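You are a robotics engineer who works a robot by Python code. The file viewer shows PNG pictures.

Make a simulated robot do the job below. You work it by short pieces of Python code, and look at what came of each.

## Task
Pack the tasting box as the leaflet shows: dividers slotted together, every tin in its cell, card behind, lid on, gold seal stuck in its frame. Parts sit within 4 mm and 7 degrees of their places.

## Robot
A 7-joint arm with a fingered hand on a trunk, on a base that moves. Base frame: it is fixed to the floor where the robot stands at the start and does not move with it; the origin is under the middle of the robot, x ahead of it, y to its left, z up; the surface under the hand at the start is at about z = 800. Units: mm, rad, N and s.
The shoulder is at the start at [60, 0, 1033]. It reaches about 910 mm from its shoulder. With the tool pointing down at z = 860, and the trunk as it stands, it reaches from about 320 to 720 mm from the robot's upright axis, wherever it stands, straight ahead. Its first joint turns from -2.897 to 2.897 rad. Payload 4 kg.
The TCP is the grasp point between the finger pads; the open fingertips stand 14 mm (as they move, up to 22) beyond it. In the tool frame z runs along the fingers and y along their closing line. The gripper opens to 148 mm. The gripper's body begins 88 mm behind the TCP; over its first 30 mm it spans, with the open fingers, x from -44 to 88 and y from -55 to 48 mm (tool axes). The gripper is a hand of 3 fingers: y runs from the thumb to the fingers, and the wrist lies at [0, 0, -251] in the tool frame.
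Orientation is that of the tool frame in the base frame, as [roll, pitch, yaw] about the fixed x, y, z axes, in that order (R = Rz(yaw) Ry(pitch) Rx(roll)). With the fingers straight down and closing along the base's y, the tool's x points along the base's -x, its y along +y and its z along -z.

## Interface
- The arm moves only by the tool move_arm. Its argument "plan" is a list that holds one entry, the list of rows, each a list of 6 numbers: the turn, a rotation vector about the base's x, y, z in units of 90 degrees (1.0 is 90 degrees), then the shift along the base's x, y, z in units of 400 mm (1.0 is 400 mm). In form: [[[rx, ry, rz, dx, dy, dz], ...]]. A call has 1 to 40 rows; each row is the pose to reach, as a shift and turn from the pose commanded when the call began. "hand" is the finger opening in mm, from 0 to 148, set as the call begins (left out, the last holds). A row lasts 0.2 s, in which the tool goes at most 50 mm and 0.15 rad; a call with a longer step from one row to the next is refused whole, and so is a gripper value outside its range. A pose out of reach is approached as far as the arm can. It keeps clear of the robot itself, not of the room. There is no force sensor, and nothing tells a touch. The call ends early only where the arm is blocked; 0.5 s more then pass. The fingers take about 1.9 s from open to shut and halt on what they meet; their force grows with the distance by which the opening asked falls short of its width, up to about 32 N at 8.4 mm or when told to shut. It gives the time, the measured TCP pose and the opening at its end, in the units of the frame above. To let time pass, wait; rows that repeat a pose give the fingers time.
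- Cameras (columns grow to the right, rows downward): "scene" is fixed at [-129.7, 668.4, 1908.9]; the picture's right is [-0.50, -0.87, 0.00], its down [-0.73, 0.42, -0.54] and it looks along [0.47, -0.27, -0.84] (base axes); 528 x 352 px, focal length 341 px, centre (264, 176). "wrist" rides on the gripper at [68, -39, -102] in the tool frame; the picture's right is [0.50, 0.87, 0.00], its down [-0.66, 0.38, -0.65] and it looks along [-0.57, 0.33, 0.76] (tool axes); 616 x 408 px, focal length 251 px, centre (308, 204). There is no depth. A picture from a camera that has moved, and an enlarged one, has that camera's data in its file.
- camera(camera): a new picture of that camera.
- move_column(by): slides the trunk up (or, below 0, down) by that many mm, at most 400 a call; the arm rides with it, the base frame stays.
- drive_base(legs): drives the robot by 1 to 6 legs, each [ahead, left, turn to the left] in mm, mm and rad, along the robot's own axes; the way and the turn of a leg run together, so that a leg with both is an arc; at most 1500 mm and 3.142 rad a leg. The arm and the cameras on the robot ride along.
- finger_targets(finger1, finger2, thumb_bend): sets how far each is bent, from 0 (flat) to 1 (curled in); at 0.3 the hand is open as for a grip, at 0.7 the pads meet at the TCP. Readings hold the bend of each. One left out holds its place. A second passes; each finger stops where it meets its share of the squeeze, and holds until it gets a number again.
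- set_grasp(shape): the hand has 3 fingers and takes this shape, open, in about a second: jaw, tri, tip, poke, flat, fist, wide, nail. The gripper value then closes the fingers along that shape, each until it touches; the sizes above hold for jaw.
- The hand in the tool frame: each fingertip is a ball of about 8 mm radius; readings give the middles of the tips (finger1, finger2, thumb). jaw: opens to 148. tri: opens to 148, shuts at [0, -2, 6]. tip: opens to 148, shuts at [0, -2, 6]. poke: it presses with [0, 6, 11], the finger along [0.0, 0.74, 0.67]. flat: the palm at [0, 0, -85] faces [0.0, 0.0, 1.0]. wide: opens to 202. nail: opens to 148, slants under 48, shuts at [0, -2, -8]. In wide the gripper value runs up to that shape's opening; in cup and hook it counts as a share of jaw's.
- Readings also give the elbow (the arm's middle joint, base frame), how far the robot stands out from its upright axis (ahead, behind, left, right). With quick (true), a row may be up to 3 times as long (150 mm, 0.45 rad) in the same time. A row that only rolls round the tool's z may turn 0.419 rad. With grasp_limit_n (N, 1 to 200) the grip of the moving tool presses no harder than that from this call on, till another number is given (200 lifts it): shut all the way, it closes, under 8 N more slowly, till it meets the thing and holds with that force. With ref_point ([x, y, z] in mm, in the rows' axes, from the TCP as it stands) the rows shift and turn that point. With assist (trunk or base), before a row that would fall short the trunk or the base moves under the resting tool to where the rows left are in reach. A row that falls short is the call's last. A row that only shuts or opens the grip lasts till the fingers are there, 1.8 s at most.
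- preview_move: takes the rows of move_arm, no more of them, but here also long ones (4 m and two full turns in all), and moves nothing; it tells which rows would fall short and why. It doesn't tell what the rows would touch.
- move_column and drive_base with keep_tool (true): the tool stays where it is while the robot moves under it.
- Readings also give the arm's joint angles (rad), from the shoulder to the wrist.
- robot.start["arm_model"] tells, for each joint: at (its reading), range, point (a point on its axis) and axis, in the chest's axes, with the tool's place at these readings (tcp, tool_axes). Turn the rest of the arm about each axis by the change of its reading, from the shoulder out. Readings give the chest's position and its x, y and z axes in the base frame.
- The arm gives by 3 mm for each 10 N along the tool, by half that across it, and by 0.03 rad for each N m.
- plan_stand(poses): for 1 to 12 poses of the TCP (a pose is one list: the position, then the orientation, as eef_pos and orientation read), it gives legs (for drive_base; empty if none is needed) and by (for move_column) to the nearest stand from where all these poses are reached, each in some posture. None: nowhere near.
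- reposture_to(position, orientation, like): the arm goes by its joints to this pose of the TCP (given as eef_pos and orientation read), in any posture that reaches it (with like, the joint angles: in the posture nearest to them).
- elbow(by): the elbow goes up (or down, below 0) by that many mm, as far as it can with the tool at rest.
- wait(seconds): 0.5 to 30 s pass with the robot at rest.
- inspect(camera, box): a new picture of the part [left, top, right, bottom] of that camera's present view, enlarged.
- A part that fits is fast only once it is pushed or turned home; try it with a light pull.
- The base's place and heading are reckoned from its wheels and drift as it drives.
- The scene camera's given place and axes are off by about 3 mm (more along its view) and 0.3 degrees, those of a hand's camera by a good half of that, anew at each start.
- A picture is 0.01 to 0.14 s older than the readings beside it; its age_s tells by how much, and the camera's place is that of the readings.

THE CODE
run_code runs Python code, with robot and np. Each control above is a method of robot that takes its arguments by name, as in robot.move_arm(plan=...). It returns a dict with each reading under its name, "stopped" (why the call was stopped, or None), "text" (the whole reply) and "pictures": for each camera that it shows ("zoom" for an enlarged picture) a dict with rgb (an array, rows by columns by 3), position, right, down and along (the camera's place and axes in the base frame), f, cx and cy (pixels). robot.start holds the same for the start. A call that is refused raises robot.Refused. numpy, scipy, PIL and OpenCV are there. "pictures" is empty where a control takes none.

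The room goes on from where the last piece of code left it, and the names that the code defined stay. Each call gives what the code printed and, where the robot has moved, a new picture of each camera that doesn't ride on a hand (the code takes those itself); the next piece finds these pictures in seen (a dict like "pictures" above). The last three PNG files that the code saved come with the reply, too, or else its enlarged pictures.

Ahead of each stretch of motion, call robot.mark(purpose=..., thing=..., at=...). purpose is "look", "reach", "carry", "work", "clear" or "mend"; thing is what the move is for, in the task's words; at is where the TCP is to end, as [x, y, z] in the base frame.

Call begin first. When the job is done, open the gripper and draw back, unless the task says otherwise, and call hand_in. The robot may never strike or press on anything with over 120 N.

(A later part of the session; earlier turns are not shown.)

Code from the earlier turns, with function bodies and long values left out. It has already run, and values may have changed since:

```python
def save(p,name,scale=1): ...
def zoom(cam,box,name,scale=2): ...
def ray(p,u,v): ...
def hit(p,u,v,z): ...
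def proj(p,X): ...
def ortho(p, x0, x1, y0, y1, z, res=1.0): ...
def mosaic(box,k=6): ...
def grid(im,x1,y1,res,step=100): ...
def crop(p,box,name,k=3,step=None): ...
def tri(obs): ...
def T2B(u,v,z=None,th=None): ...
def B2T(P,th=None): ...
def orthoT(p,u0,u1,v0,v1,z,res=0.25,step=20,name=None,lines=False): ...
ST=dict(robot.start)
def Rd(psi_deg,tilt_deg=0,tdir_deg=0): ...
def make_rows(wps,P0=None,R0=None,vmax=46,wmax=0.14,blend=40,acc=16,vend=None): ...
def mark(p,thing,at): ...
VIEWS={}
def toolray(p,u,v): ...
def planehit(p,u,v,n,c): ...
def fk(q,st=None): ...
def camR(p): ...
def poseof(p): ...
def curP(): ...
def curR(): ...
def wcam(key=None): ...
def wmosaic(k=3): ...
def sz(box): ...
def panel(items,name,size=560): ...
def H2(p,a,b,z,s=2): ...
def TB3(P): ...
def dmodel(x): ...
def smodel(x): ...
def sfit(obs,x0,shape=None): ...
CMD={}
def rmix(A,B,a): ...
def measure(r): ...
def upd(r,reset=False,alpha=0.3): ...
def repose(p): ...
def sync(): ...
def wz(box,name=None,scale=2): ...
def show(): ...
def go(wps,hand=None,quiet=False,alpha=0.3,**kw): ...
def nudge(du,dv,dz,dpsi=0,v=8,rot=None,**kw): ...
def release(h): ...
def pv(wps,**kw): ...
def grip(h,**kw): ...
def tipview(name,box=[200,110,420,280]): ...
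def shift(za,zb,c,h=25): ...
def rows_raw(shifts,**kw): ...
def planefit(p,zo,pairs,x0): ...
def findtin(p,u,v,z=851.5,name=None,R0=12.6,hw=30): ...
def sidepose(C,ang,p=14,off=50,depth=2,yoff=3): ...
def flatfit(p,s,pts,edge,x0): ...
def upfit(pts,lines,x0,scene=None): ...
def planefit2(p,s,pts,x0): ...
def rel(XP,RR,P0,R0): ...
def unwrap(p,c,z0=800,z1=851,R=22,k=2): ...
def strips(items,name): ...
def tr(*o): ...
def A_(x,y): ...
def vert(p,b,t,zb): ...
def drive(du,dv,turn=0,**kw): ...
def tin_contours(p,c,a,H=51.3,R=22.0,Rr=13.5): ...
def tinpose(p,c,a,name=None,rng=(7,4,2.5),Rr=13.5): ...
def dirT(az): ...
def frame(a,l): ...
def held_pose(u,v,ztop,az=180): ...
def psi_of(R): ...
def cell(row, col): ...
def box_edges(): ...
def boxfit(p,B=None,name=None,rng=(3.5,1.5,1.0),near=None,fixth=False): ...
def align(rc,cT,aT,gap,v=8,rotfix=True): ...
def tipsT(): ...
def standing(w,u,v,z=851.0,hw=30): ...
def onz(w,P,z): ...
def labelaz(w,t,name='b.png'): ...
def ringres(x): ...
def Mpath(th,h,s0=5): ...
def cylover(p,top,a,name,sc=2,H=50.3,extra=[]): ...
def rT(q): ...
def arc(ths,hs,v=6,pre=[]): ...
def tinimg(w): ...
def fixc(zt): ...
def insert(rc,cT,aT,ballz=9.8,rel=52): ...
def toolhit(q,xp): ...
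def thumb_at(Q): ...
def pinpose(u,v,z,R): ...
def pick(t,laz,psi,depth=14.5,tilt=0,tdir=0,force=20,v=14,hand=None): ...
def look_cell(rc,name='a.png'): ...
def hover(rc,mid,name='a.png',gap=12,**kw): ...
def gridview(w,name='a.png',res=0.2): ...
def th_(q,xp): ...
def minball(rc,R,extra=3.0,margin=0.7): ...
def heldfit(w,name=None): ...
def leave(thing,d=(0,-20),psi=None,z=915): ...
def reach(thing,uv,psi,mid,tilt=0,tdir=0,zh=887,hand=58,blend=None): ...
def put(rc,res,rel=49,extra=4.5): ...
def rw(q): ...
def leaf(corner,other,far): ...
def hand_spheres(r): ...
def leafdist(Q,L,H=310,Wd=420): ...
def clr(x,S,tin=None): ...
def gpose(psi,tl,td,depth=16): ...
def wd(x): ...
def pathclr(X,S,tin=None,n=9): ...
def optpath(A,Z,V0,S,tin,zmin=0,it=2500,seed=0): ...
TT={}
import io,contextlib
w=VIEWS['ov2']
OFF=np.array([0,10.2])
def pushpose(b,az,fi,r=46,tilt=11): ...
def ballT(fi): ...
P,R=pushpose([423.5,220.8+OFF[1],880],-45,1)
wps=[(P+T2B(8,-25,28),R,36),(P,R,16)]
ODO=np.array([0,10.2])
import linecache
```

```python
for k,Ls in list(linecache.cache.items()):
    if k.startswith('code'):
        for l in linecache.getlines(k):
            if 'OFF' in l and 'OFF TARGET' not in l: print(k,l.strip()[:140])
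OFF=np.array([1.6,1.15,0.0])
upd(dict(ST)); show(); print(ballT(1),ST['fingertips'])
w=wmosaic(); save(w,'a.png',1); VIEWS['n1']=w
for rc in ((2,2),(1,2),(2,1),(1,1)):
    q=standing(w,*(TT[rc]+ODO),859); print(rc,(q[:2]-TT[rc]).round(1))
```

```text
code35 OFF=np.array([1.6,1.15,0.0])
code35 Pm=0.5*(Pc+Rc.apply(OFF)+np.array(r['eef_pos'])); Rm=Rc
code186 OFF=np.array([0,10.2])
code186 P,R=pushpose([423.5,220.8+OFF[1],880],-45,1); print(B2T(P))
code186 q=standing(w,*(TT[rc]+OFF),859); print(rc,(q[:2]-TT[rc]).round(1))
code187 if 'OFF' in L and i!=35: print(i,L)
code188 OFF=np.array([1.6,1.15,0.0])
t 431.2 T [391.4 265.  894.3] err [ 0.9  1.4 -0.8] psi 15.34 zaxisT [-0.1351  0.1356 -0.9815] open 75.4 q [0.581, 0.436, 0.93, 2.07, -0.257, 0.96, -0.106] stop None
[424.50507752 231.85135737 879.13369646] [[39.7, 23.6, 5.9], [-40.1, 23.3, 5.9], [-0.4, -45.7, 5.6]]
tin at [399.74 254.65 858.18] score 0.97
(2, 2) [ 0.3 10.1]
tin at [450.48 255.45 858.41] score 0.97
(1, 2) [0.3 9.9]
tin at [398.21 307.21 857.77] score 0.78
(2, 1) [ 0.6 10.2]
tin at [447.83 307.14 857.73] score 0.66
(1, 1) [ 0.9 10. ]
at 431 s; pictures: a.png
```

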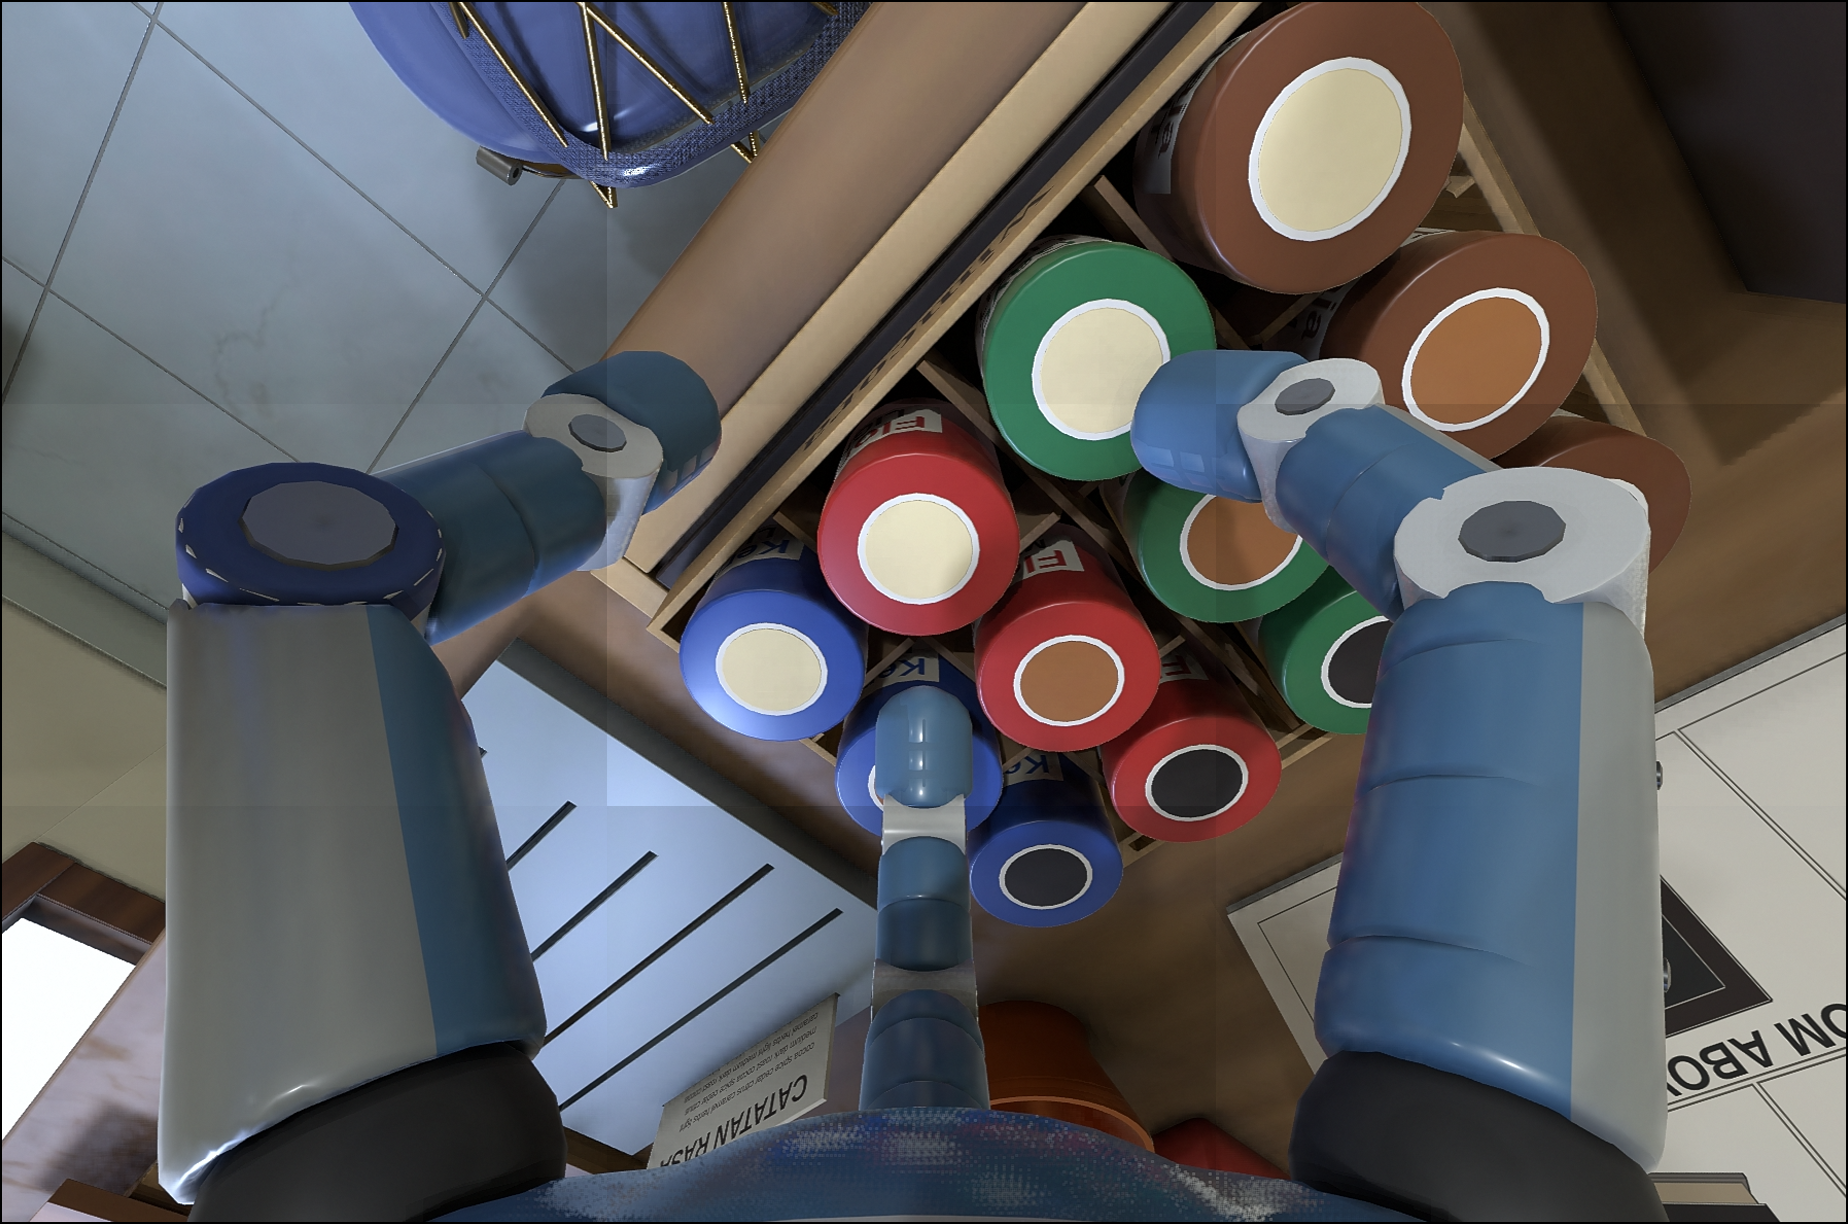

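```python
P0=CMD['P']+T2B(0.5,-2.0,0); P1=P0-[0,0,17.5]; P2=P1+dirT(134)*5.6
go([(P0-[0,0,6],None,8),(P1,None,6),(P2,None,2.5)],blend=1.5,alpha=0); print(ballT(1),ST['fingertips'])
w=wmosaic(); save(w,'a.png',1)
def offs(w,rcs):
    D={}
    for rc in rcs:
        with contextlib.redirect_stdout(io.StringIO()):
            q=standing(w,*(TT[rc]+ODO),859); f=findtin(w,q[0],q[1],858.8)
        print(rc,(q[:2]-TT[rc]).round(1),q[2].round(1),'| at 858.8',(f[:2]-TT[rc]).round(1),f[3].round(2))
offs(w,((2,2),(1,2),(2,1),(2,3),(2,0)))
```

```text
t 432.5 T [388.2 267.2 877.7] err [1.  1.3 0.7] psi 15.38 zaxisT [-0.1329  0.1351 -0.9819] open 75.5 q [0.557, 0.461, 0.904, 2.1, -0.283, 0.908, -0.086] stop None
[421.41525487 234.13612265 862.64066385] [[39.7, 23.6, 5.9], [-40.1, 23.3, 5.9], [-0.4, -45.7, 5.6]]
(2, 2) [ 0.5 10.8] 858.5 | at 858.8 [ 0.3 11. ] 0.98
(1, 2) [ 0.4 10.7] 858.9 | at 858.8 [ 0.5 10.7] 0.97
(2, 1) [ 0.6 11. ] 858.4 | at 858.8 [ 0.5 11. ] 0.7
(2, 3) [ 0.4 10.5] 858.4 | at 858.8 [ 0.3 10.8] 0.96
(2, 0) [ 0.9 11.2] 858.2 | at 858.8 [ 0.6 10.9] 0.97
at 433 s; pictures: scene, a.png
```

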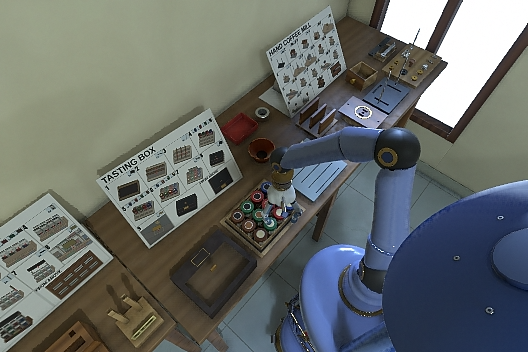

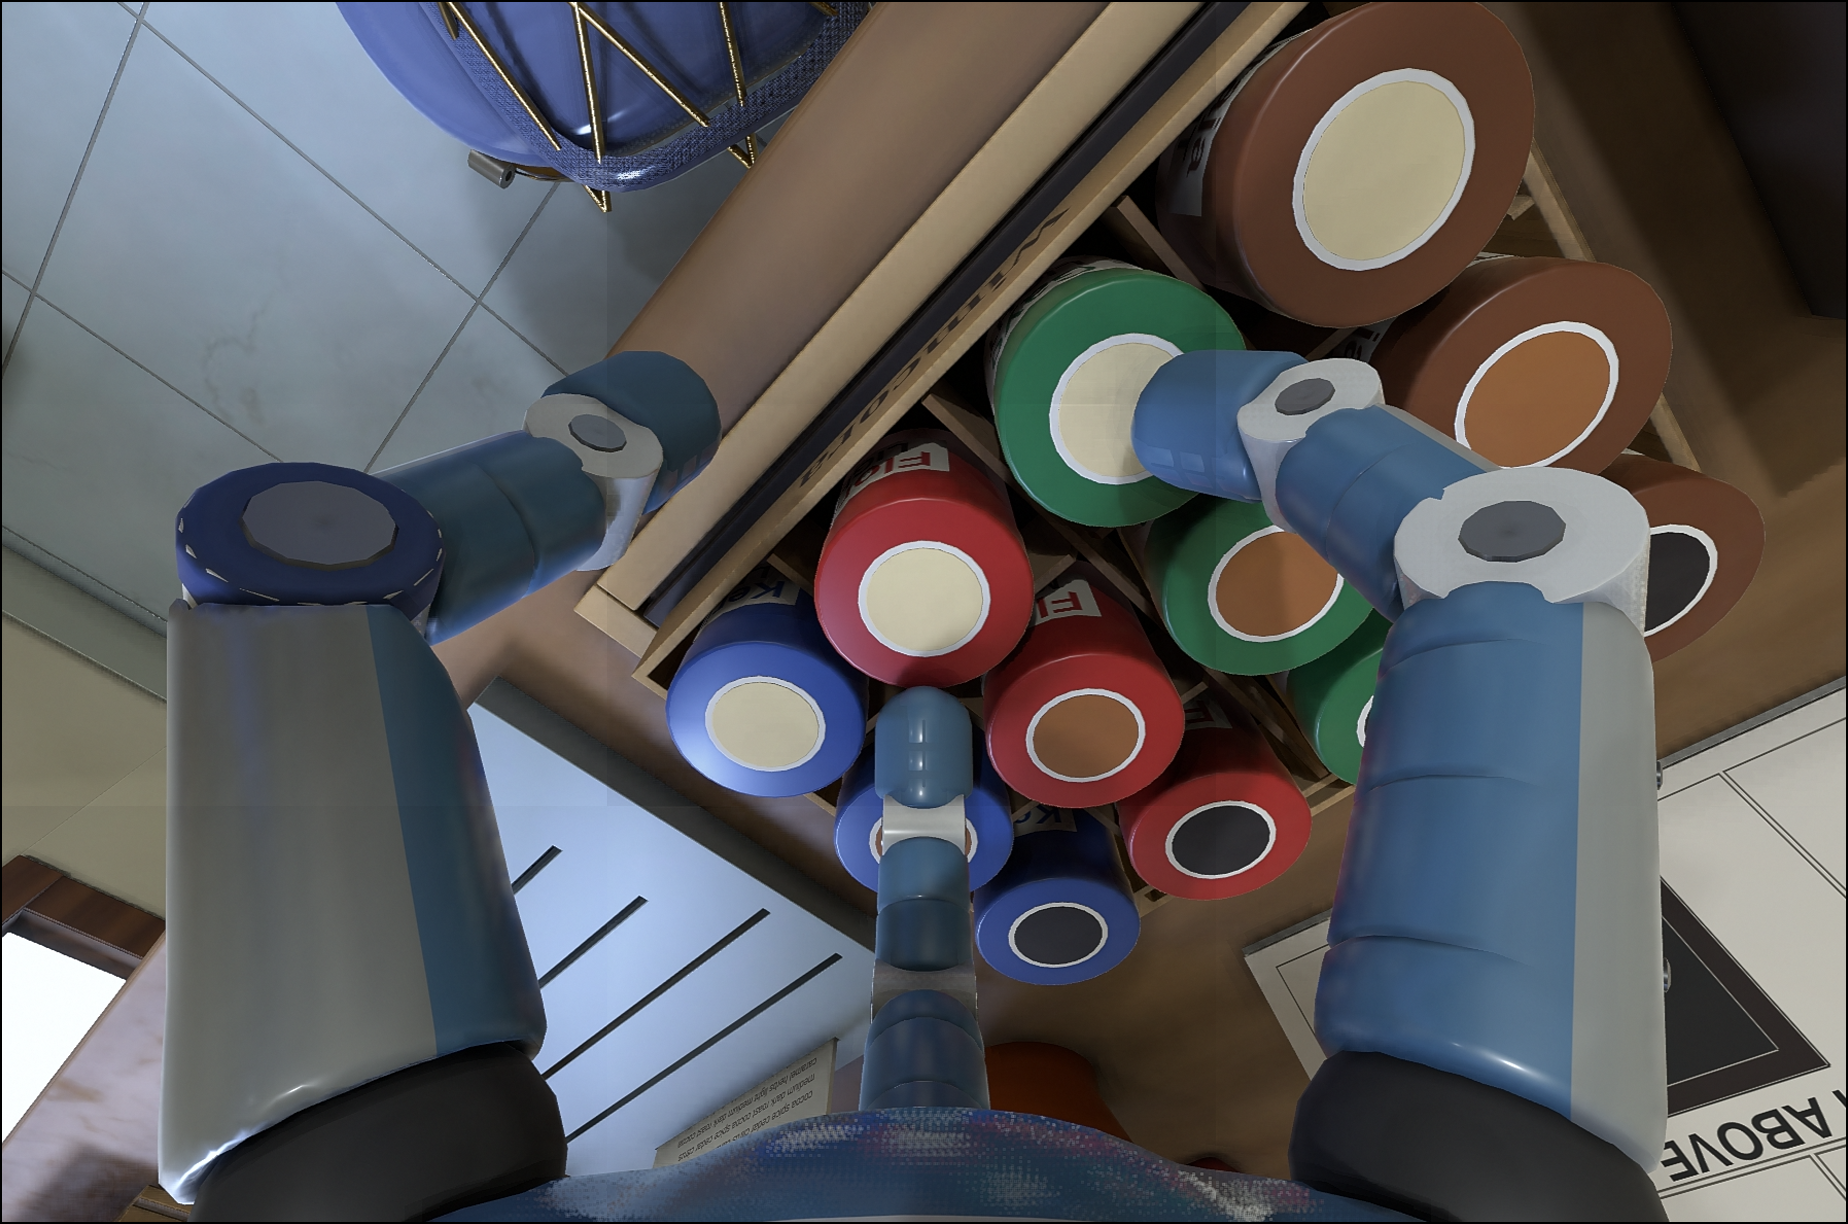

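```python
go([(CMD['P']+dirT(130)*3.0-[0,0,1.8],None,2)],alpha=0); print(ballT(1),ST['fingertips'])
w=wmosaic(); offs(w,((2,2),(1,2),(2,1),(2,3),(2,0))); z_=wz([230,130,390,290],'a.png',1)
```

```text
t 433.3 T [386.5 269.3 876.2] err [1.3 1.  1.2] psi 15.25 zaxisT [-0.1307  0.1349 -0.9822] open 75.5 q [0.555, 0.456, 0.906, 2.11, -0.283, 0.899, -0.082] stop None
[419.80147506 235.13184294 861.11773209] [[39.7, 23.6, 5.9], [-41.1, 23.2, 5.9], [-0.4, -45.7, 5.6]]
(2, 2) [-0.4 12.1] 858.0 | at 858.8 [-0.7 12.5] 0.98
(1, 2) [ 0.9 11.1] 858.4 | at 858.8 [ 0.5 11.2] 0.97
(2, 1) [ 1.2 11.4] 857.8 | at 858.8 [ 0.8 11.4] 0.7
(2, 3) [ 0.8 11. ] 857.8 | at 858.8 [ 0.4 11.7] 0.96
(2, 0) [ 1.6 11.6] 857.8 | at 858.8 [ 1.1 11.2] 0.98
at 433 s; pictures: scene, a.png
```

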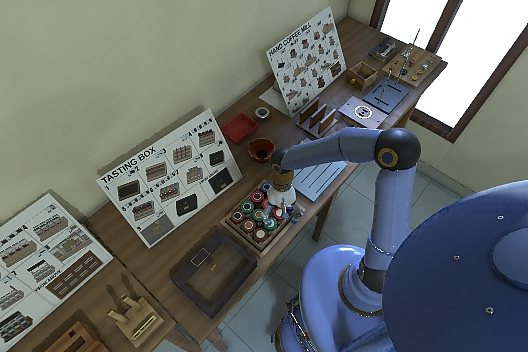

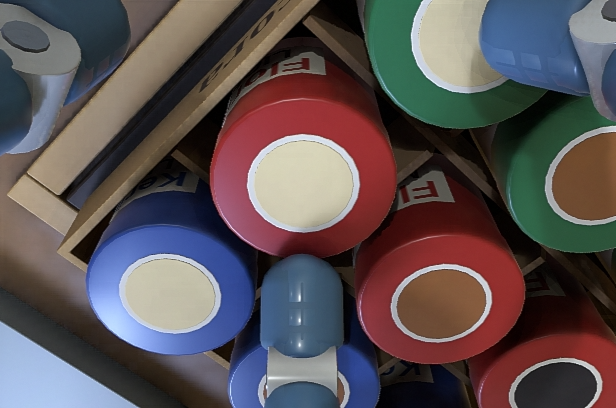

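```python
go([(CMD['P']+dirT(118)*1.5,None,2)],alpha=0,quiet=True)
ODO=np.array([0.7,10.8]); g0=TT[0,1]+ODO
bs=np.r_[g0+35*B2T(dirT(42))[:2],874]
P,R=pushpose(bs,50,0); print(B2T(P),psi_of(R))
mark('mend','dark green tin',P-[0,0,13])
P0=CMD['P']+dirT(-50)*3+[0,0,7]
wps=[(P0,None,8),(P0+[0,0,22],None,18),(P+T2B(-8,-6,16),R,32),(P,R,12)]
r=pv(wps,blend=[3,14,10]); go(wps,blend=[3,14,10]); print(ballT(0),ST['fingertips'])
w=wmosaic(); save(w,'a.png',1); offs(w,((0,1),(1,1),(0,2),(1,2),(2,2),(2,1),(1,0)))
```

```text
[495.27642622 300.52854529 888.94747034] -10.457919521962124
10 rows; every row is in reach
fingertips at the last pose, as now bent (base frame): [[386.0, 487.0, 875.0], [399.0, 409.0, 889.0], [325.0, 438.0, 888.0]]
t 436.4 T [494.9 301.  888.5] err [-0.5  0.6 -0.5] psi -10.40 zaxisT [-0.1226 -0.1421 -0.9822] open 75.5 q [0.01, 0.625, 0.634, 1.681, -0.513, 1.152, 0.654] stop None
[525.33189387 336.42894933 873.59099715] [[39.7, 23.6, 5.9], [-38.6, 22.6, 6.2], [-0.4, -45.7, 5.6]]
(0, 1) [ 1.6 10.6] 858.0 | at 858.8 [ 1.4 11.1] 0.97
(1, 1) [ 1.4 10.7] 857.7 | at 858.8 [ 1.6 11.4] 0.84
(0, 2) [ 1.4 10.1] 857.8 | at 858.8 [ 1.2 11.2] 0.93
(1, 2) [ 1.3 10.6] 858.1 | at 858.8 [ 1.4 11.4] 0.97
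(2, 2) [-1.8 14.4] 858.1 | at 858.8 [-1.4 15.1] 0.5
(2, 1) [ 1.1 10.8] 857.6 | at 858.8 [ 1.9 11.6] 0.98
(1, 0) [ 1.5 10.8] 857.5 | at 858.8 [ 1.8 11.1] 0.51
at 436 s; pictures: scene, a.png
```

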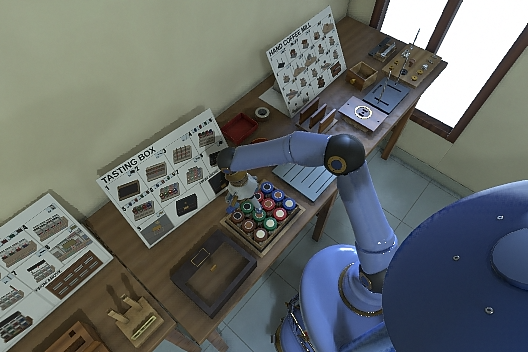

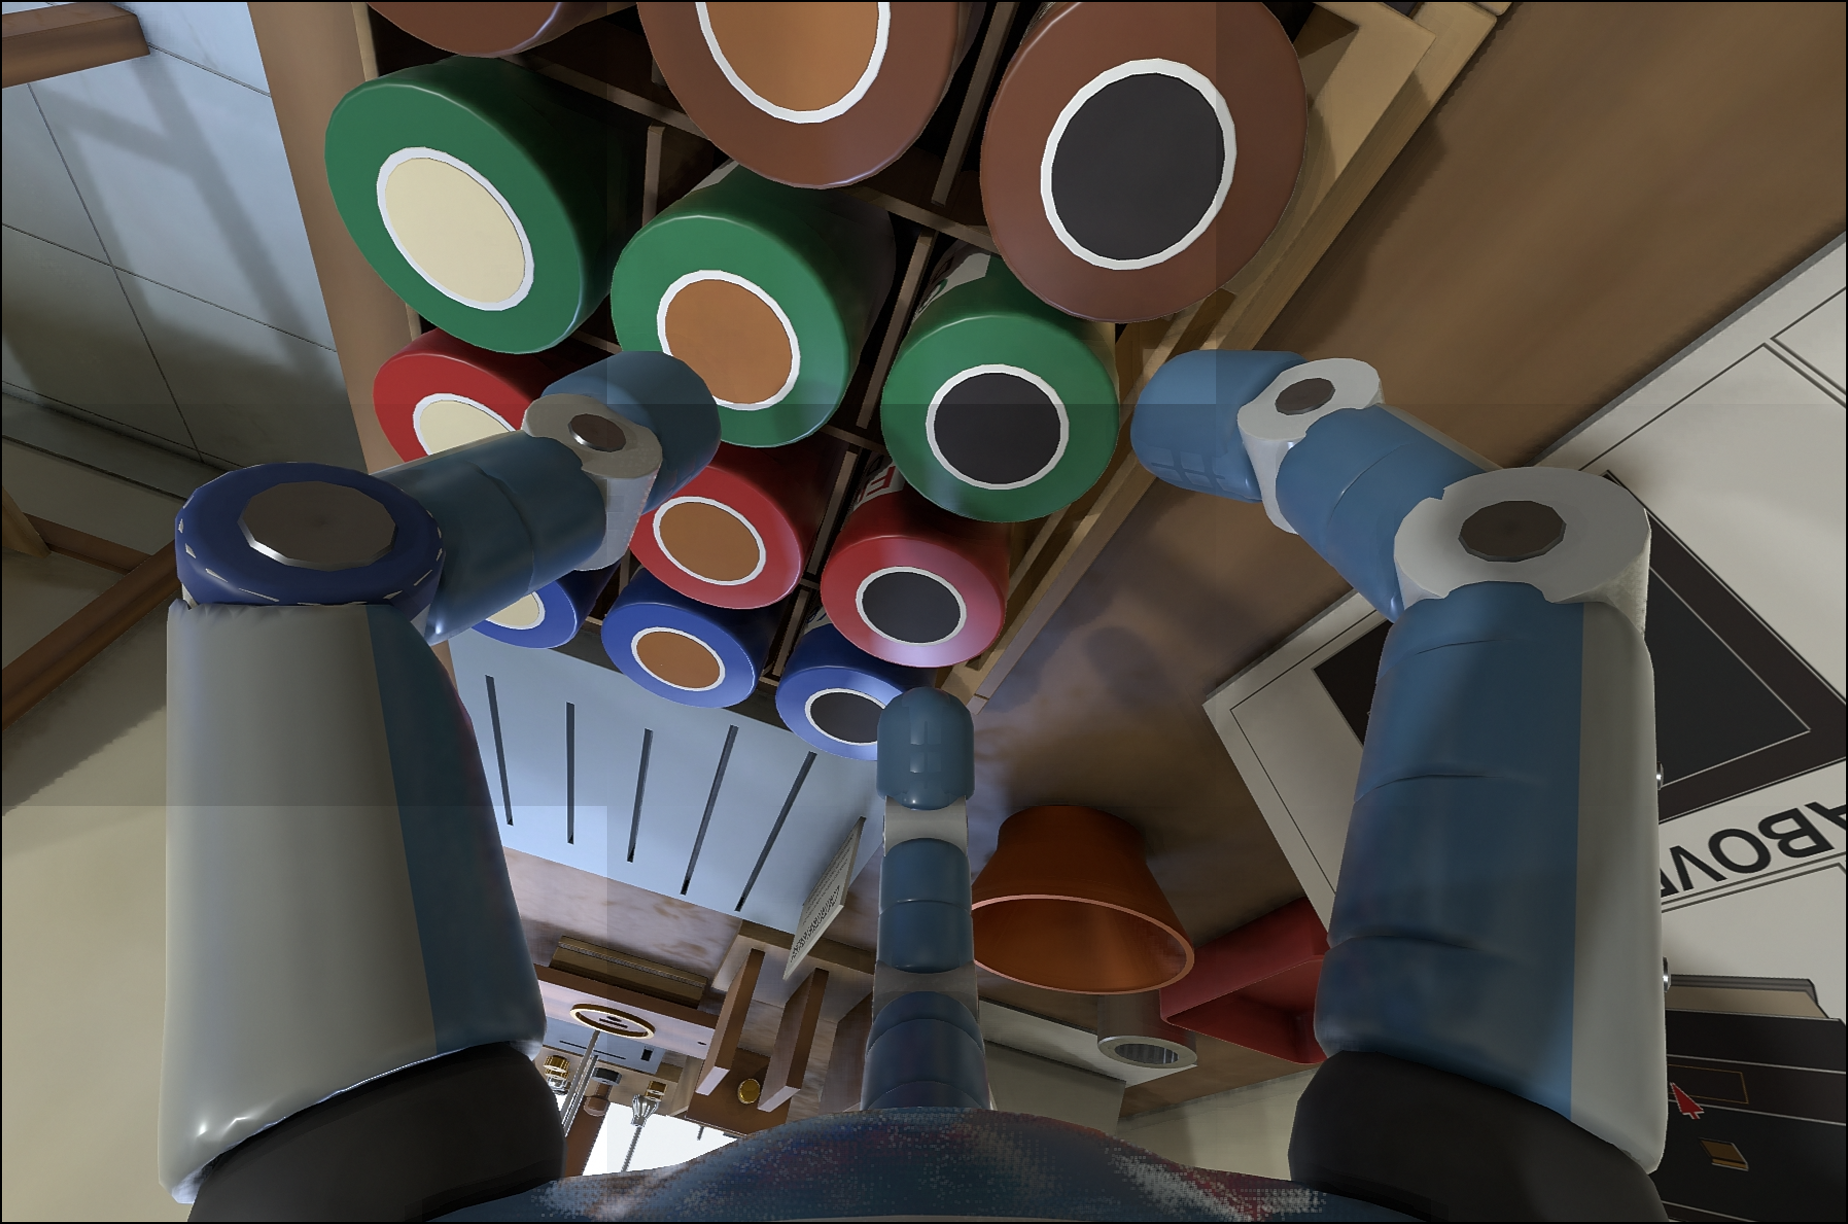

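```python
b0=ballT(0); base=0.5*(CMD['P']+curP())
def at_ball(b): return CMD['P']+TB3(np.array(b)-b0)
wps=[(at_ball([524,335.3,861.2]),None,6),(at_ball([519.8,334.6,861]),None,3),(at_ball([518.2,332.0,861]),None,2)]
go(wps,blend=1.5,alpha=0); print(ballT(0),ST['fingertips'])
w=wmosaic(); offs(w,((0,1),(1,1),(0,2),(1,2),(0,0),(2,1))); z_=wz([280,40,460,220],'a.png',1)
```

```text
t 437.8 T [489.4 296.1 876.9] err [ 2.1 -0.3  1. ] psi -10.38 zaxisT [-0.1213 -0.1416 -0.9825] open 75.6 q [0.035, 0.632, 0.646, 1.719, -0.538, 1.117, 0.668] stop None
[519.89860427 331.51396693 861.98984644] [[39.7, 23.6, 5.9], [-38.6, 22.6, 6.2], [-0.4, -45.7, 5.6]]
(0, 1) [ 1.6 10.3] 857.9 | at 858.8 [ 1.4 10.9] 0.97
(1, 1) [ 1.4 10.9] 857.7 | at 858.8 [ 1.7 11.7] 0.81
(0, 2) [ 1.5 10.2] 857.5 | at 858.8 [ 1.2 11.6] 0.89
(1, 2) [ 1.3 10.9] 858.0 | at 858.8 [ 1.5 11.8] 0.97
(0, 0) [ 1.8 11. ] 857.7 | at 858.8 [ 1.6 11.2] 0.97
(2, 1) [ 1.2 11.1] 857.6 | at 858.8 [ 2.  11.9] 0.98
at 438 s; pictures: scene, a.png
```

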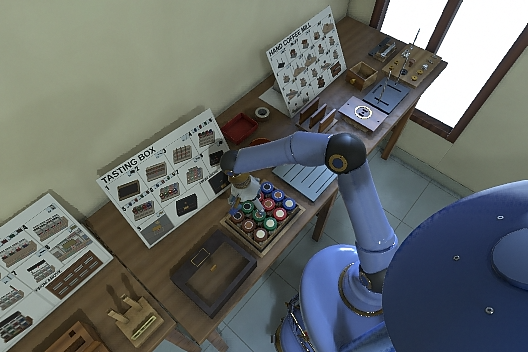

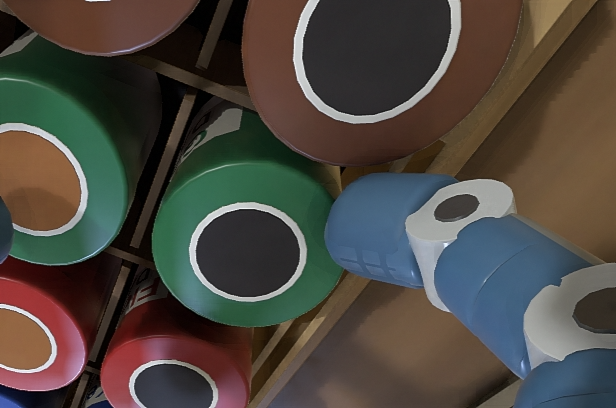

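```python
go([(CMD['P']+dirT(222)*2.4-[0,0,0.8],None,2)],alpha=0); print(ballT(0),ST['fingertips'])
w=wmosaic(); offs(w,((0,1),(1,1),(0,2),(1,2),(0,0),(2,1))); z_=wz([280,40,460,220],'a.png',1)
```

```text
t 438.4 T [487.2 295.3 876.2] err [1.4 0.8 1.1] psi -10.37 zaxisT [-0.1193 -0.142  -0.9827] open 75.5 q [0.038, 0.627, 0.646, 1.73, -0.536, 1.11, 0.668] stop None
[517.68589516 330.70280901 861.33173714] [[39.7, 23.6, 5.9], [-38.6, 22.6, 6.2], [-0.4, -45.7, 5.6]]
(0, 1) [0.  9.4] 857.5 | at 858.8 [-0.3 10.2] 0.97
(1, 1) [ 1.3 11.1] 857.2 | at 858.8 [ 1.6 12.2] 0.86
(0, 2) [ 1.3 10.5] 857.3 | at 858.8 [ 0.9 12.2] 0.86
(1, 2) [ 1.1 11.1] 857.6 | at 858.8 [ 1.3 12.5] 0.97
(0, 0) [ 1.6 11.1] 857.2 | at 858.8 [ 1.2 11.4] 0.97
(2, 1) [ 1.  11.2] 857.0 | at 858.8 [ 2.2 12.4] 0.98
at 438 s; pictures: scene, a.png
```

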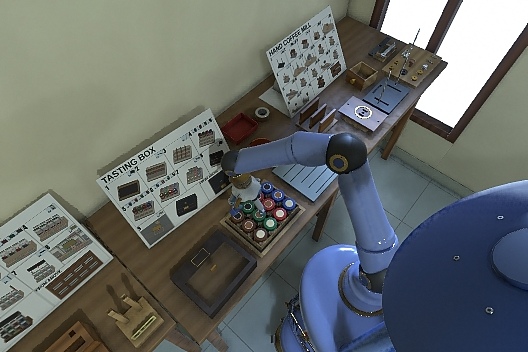

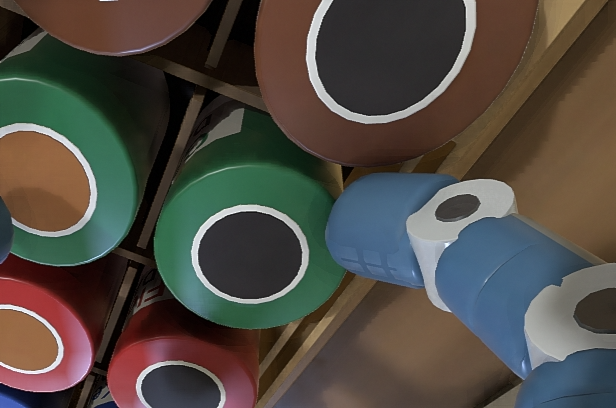

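```python
w=VIEWS['ov2']
print(H2(w,795,528,815.8,1),H2(w,1097,378,815.8,1),H2(w,1101,376,815.8,1))
for z in (855,857,859,861): print(H2(w,781,599,z,1),H2(w,1050,476,z,1))
o=orthoT(w,500,560,-70,90,815.8,0.1,10,'a.png')
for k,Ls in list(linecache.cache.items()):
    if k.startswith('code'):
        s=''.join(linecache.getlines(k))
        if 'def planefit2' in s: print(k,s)
```

```text
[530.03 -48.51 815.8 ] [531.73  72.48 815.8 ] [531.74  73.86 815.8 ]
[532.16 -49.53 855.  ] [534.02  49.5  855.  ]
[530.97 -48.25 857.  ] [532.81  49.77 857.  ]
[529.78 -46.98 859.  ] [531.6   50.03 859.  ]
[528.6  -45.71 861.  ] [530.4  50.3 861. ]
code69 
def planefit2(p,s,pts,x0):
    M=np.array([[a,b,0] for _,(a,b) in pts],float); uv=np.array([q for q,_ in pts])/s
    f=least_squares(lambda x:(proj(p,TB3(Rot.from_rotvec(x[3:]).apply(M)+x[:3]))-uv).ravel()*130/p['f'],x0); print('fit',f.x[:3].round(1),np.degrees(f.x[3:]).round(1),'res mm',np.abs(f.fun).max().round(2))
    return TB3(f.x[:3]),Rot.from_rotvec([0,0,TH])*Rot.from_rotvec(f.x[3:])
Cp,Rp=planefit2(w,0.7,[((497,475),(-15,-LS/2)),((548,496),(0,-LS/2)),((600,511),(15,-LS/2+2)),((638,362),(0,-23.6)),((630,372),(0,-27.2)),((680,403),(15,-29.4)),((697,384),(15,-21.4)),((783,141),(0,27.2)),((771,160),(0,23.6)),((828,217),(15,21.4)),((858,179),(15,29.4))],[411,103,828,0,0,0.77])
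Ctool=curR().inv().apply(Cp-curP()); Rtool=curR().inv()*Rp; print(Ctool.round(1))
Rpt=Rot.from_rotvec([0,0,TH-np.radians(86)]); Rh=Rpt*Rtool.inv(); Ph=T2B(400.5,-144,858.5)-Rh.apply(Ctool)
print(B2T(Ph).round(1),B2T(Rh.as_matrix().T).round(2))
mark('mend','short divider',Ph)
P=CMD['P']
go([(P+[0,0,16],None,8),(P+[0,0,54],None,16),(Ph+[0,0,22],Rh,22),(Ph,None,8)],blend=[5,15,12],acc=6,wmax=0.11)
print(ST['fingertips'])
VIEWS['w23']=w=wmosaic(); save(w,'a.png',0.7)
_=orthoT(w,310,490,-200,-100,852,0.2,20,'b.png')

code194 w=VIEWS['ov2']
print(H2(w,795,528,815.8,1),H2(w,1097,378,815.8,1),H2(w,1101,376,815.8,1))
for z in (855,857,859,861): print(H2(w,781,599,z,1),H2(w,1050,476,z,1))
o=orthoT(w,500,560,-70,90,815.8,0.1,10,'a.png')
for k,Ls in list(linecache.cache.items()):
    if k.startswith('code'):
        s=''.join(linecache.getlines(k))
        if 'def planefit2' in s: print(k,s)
at 438 s; pictures: a.png
```

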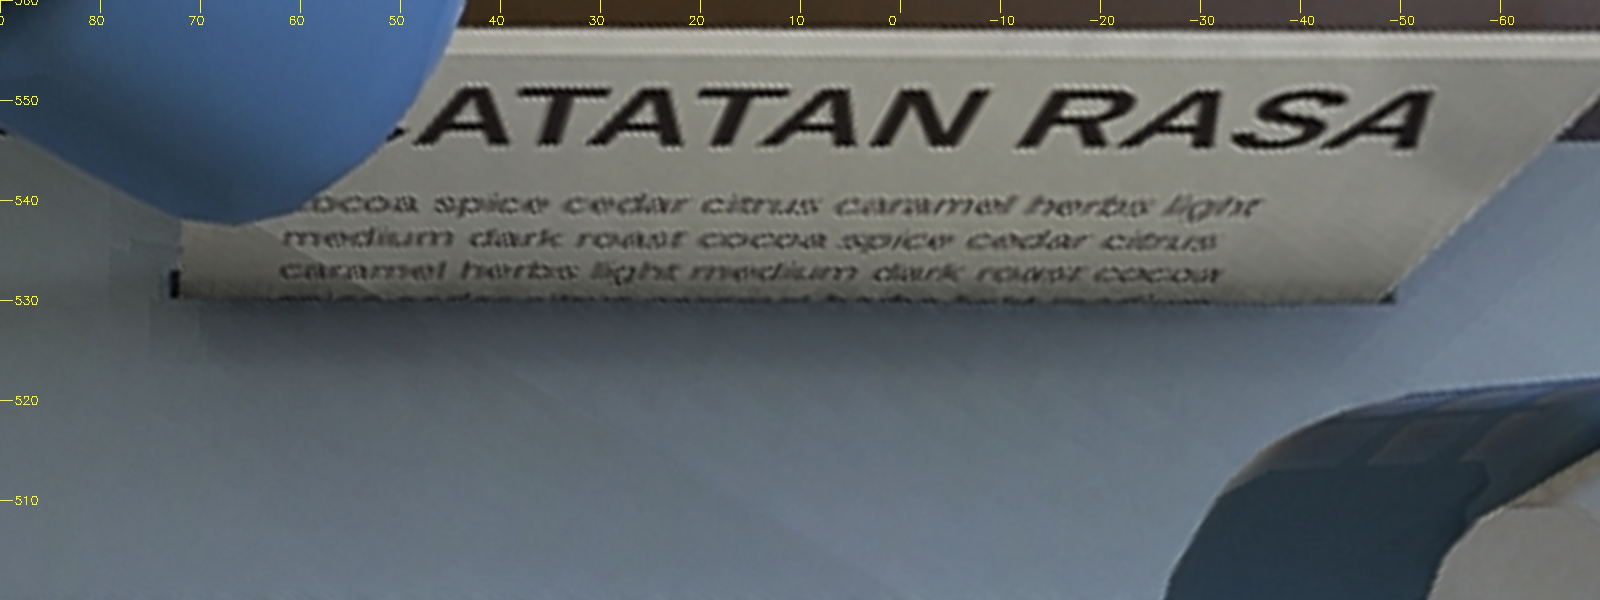

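```python
P0=CMD['P']+dirT(40)*2.5+[0,0,4]
mark('clear','dark green tin',P0+T2B(4,-14,28))
go([(P0,None,6),(P0+[0,0,16],None,14),(P0+T2B(4,-14,28),None,24)],blend=[2,8],vend=18,quiet=True)
mark('reach','card',T2B(534.4,11.9,855))
wps=[(T2B(532,30,905),Rd(0),42),(T2B(534.4,11.9,878),Rd(0),16)]
go(wps,hand=24,blend=22)
w=wmosaic(); VIEWS['c1']=w; save(w,'a.png',1); print(ST['fingertips'])
SB2=mosaic([230,185,300,245])
for r_ in range(3):
    for c_ in range(4):
        f=findtin(SB2,*TT[r_,c_],858,hw=24); print((r_,c_),(f[:2]-[448+(1-r_)*50.5,273+(1.5-c_)*50.5]).round(1),f[3].round(2))
```

```text
t 441.8 T [534.1  12.2 877.7] err [-0.4  0.3 -0.3] psi -0.34 zaxisT [ 0.003  -0.0007 -1.    ] open 24.1 q [0.546, 0.853, 0.654, 1.311, -0.525, 1.148, -0.18] stop None
[[17.3, 9.9, 6.0], [-16.6, 10.2, 5.5], [-0.3, -20.4, 6.0]]
(0, 0) [0.9 0.5] 0.97
(0, 1) [-1.5  1.9] 0.97
(0, 2) [1.  0.8] 0.97
(0, 3) [ 0.  -0.3] 0.71
(1, 0) [-0.5  0.9] 0.97
(1, 1) [-1.1 -1.1] 0.97
(1, 2) [ 2.  -2.2] 0.97
(1, 3) [-0.3 -1.2] 0.97
(2, 0) [-1.1 -1.2] 0.97
(2, 1) [ 0.1 -1.3] 0.97
(2, 2) [-1.2  0.1] 0.97
(2, 3) [-0.7 -0.4] 0.97
at 442 s; pictures: scene, a.png
```

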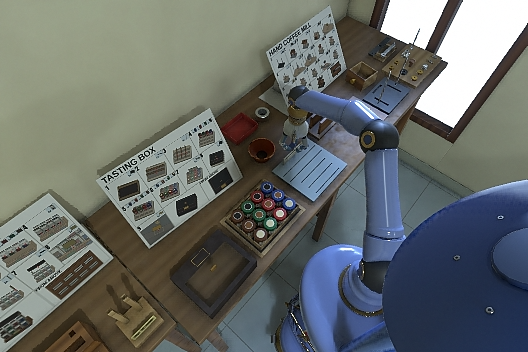

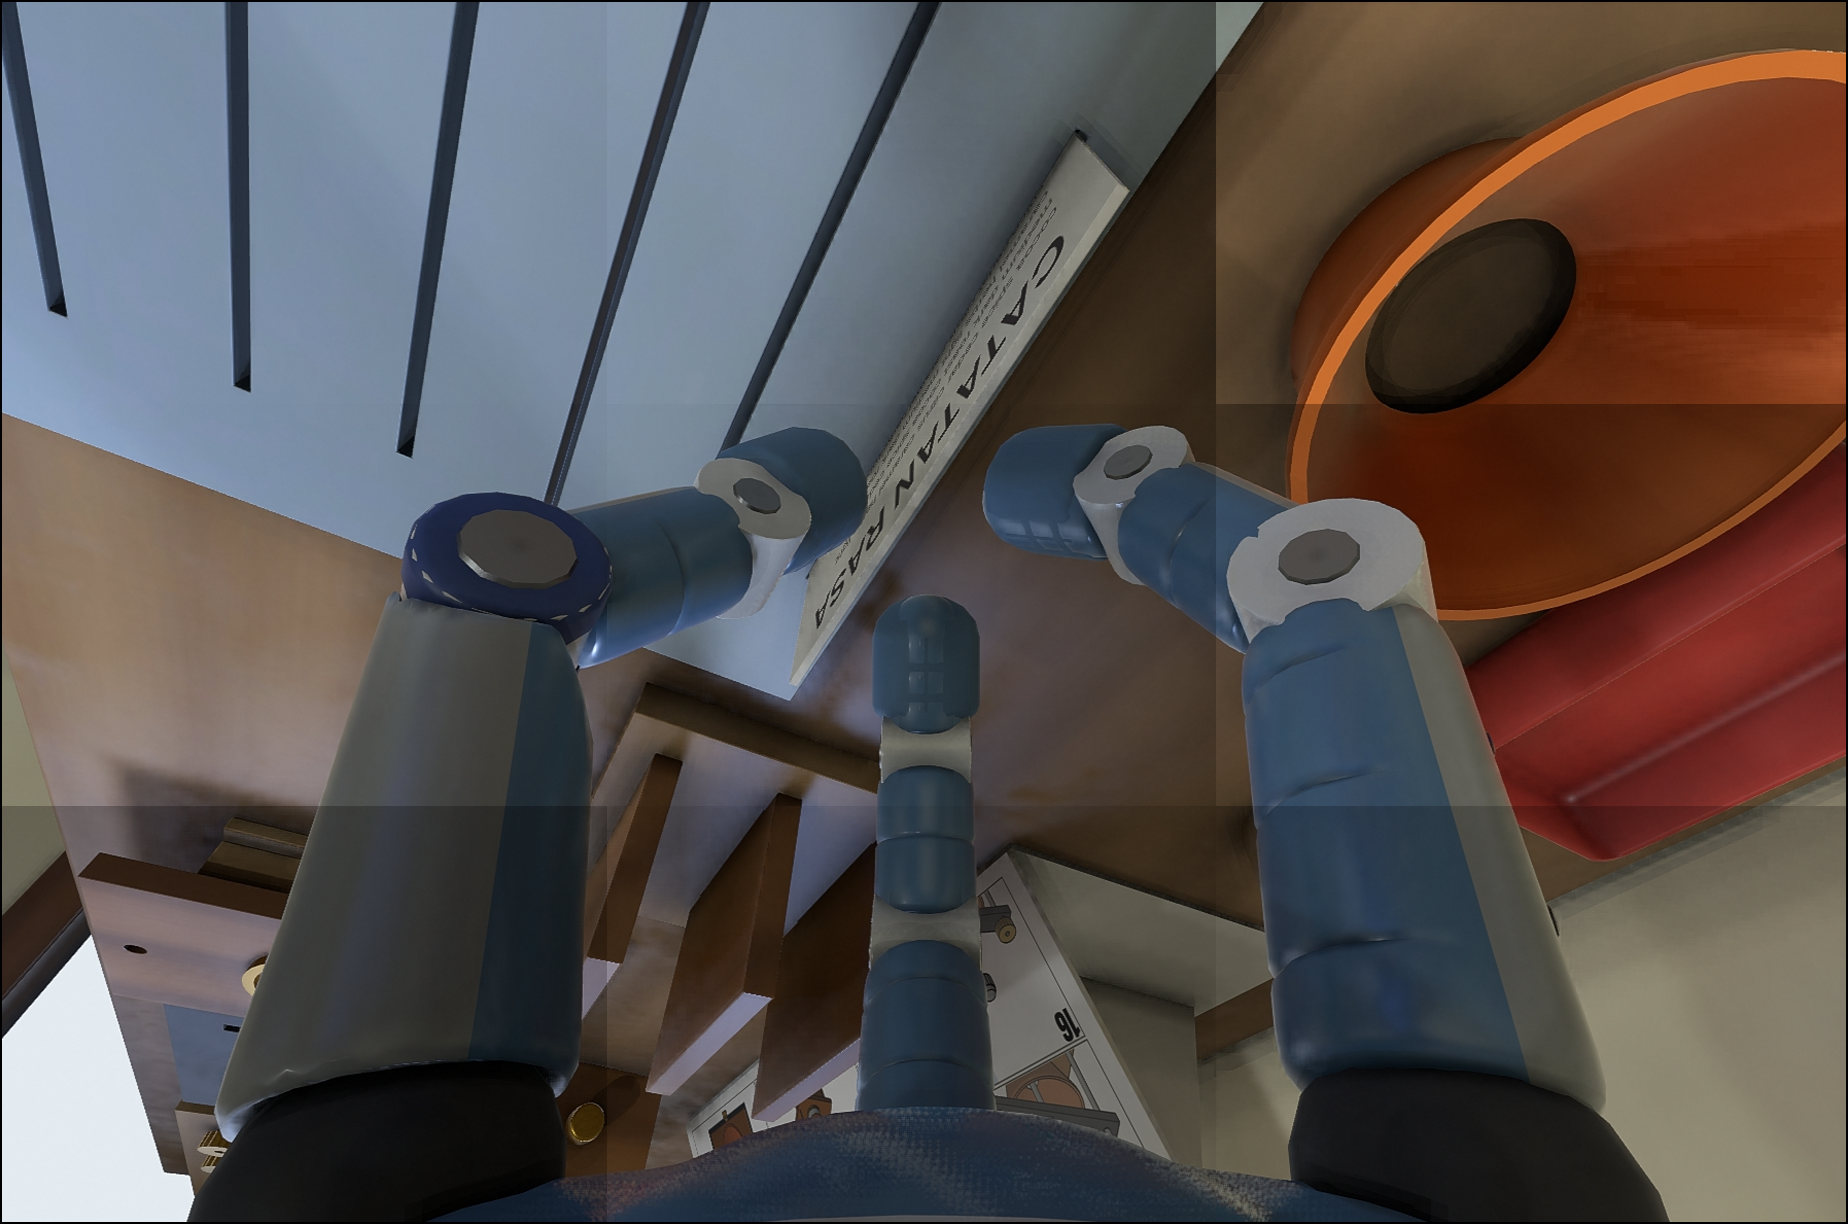

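```python
def PX(p,x,y,z):
    d=np.array(p['along'])+np.array(p['right'])*(x-p['cx'])/p['f']+np.array(p['down'])*(y-p['cy'])/p['f']; o=np.array(p['position']); return B2T(o+d*(z-o[2])/d[2])
for z in (856,857,858): print(PX(w,1126.5,187.5,z).round(2),PX(w,793.5,684,z).round(2))
print(PX(w,1080,129,815.8).round(2))
o=orthoT(w,515,545,-60,85,857,0.1,10,'a.png')
```

```text
[533.3   73.51 856.  ] [532.2  -47.16 856.  ]
[532.99  73.57 857.  ] [531.9  -46.12 857.  ]
[532.68  73.63 858.  ] [531.6  -45.09 858.  ]
[532.05  74.54 815.8 ]
at 442 s; pictures: a.png
```

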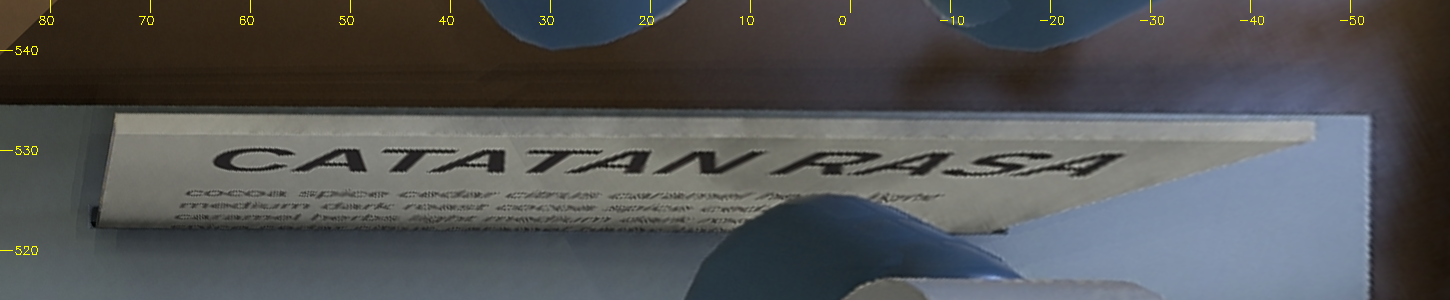

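```python
P=CMD['P']+(T2B(535.2,14,854.5)-curP())*1.0
go([(P,Rd(-0.4),8)]); grip(0,grasp_limit_n=5)
wz([230,30,410,250],'b.png',1)
mark('carry','card',T2B(531,284,870))
go([(CMD['P']+[0,0,18],None,6),(CMD['P']+[0,0,32],None,10)],acc=6,alpha=0)
print(ST['fingertips']); w=wmosaic(); VIEWS['c2']=w; save(w,'a.png',1)
```

```text
t 443.2 T [535.6  14.4 855.5] err [0.3 0.7 1.1] psi -0.29 zaxisT [ 0.0023 -0.0036 -1.    ] open 24.1 q [0.534, 0.881, 0.635, 1.328, -0.539, 1.1, -0.164] stop None
opening 0.0 tips [[6.4, 5.0, 5.5], [-6.1, 4.9, 6.3], [0.2, -9.2, 6.6]] stop None
t 446.4 T [535.5  14.5 887. ] err [ 0.   0.7 -0.1] psi -0.33 zaxisT [ 0.0028 -0.0038 -1.    ] open 0.0 q [0.538, 0.838, 0.649, 1.304, -0.511, 1.162, -0.183] stop None
[[6.4, 5.0, 5.5], [-6.6, 4.7, 6.0], [0.2, -9.2, 6.6]]
at 446 s; pictures: scene, b.png, a.png
```

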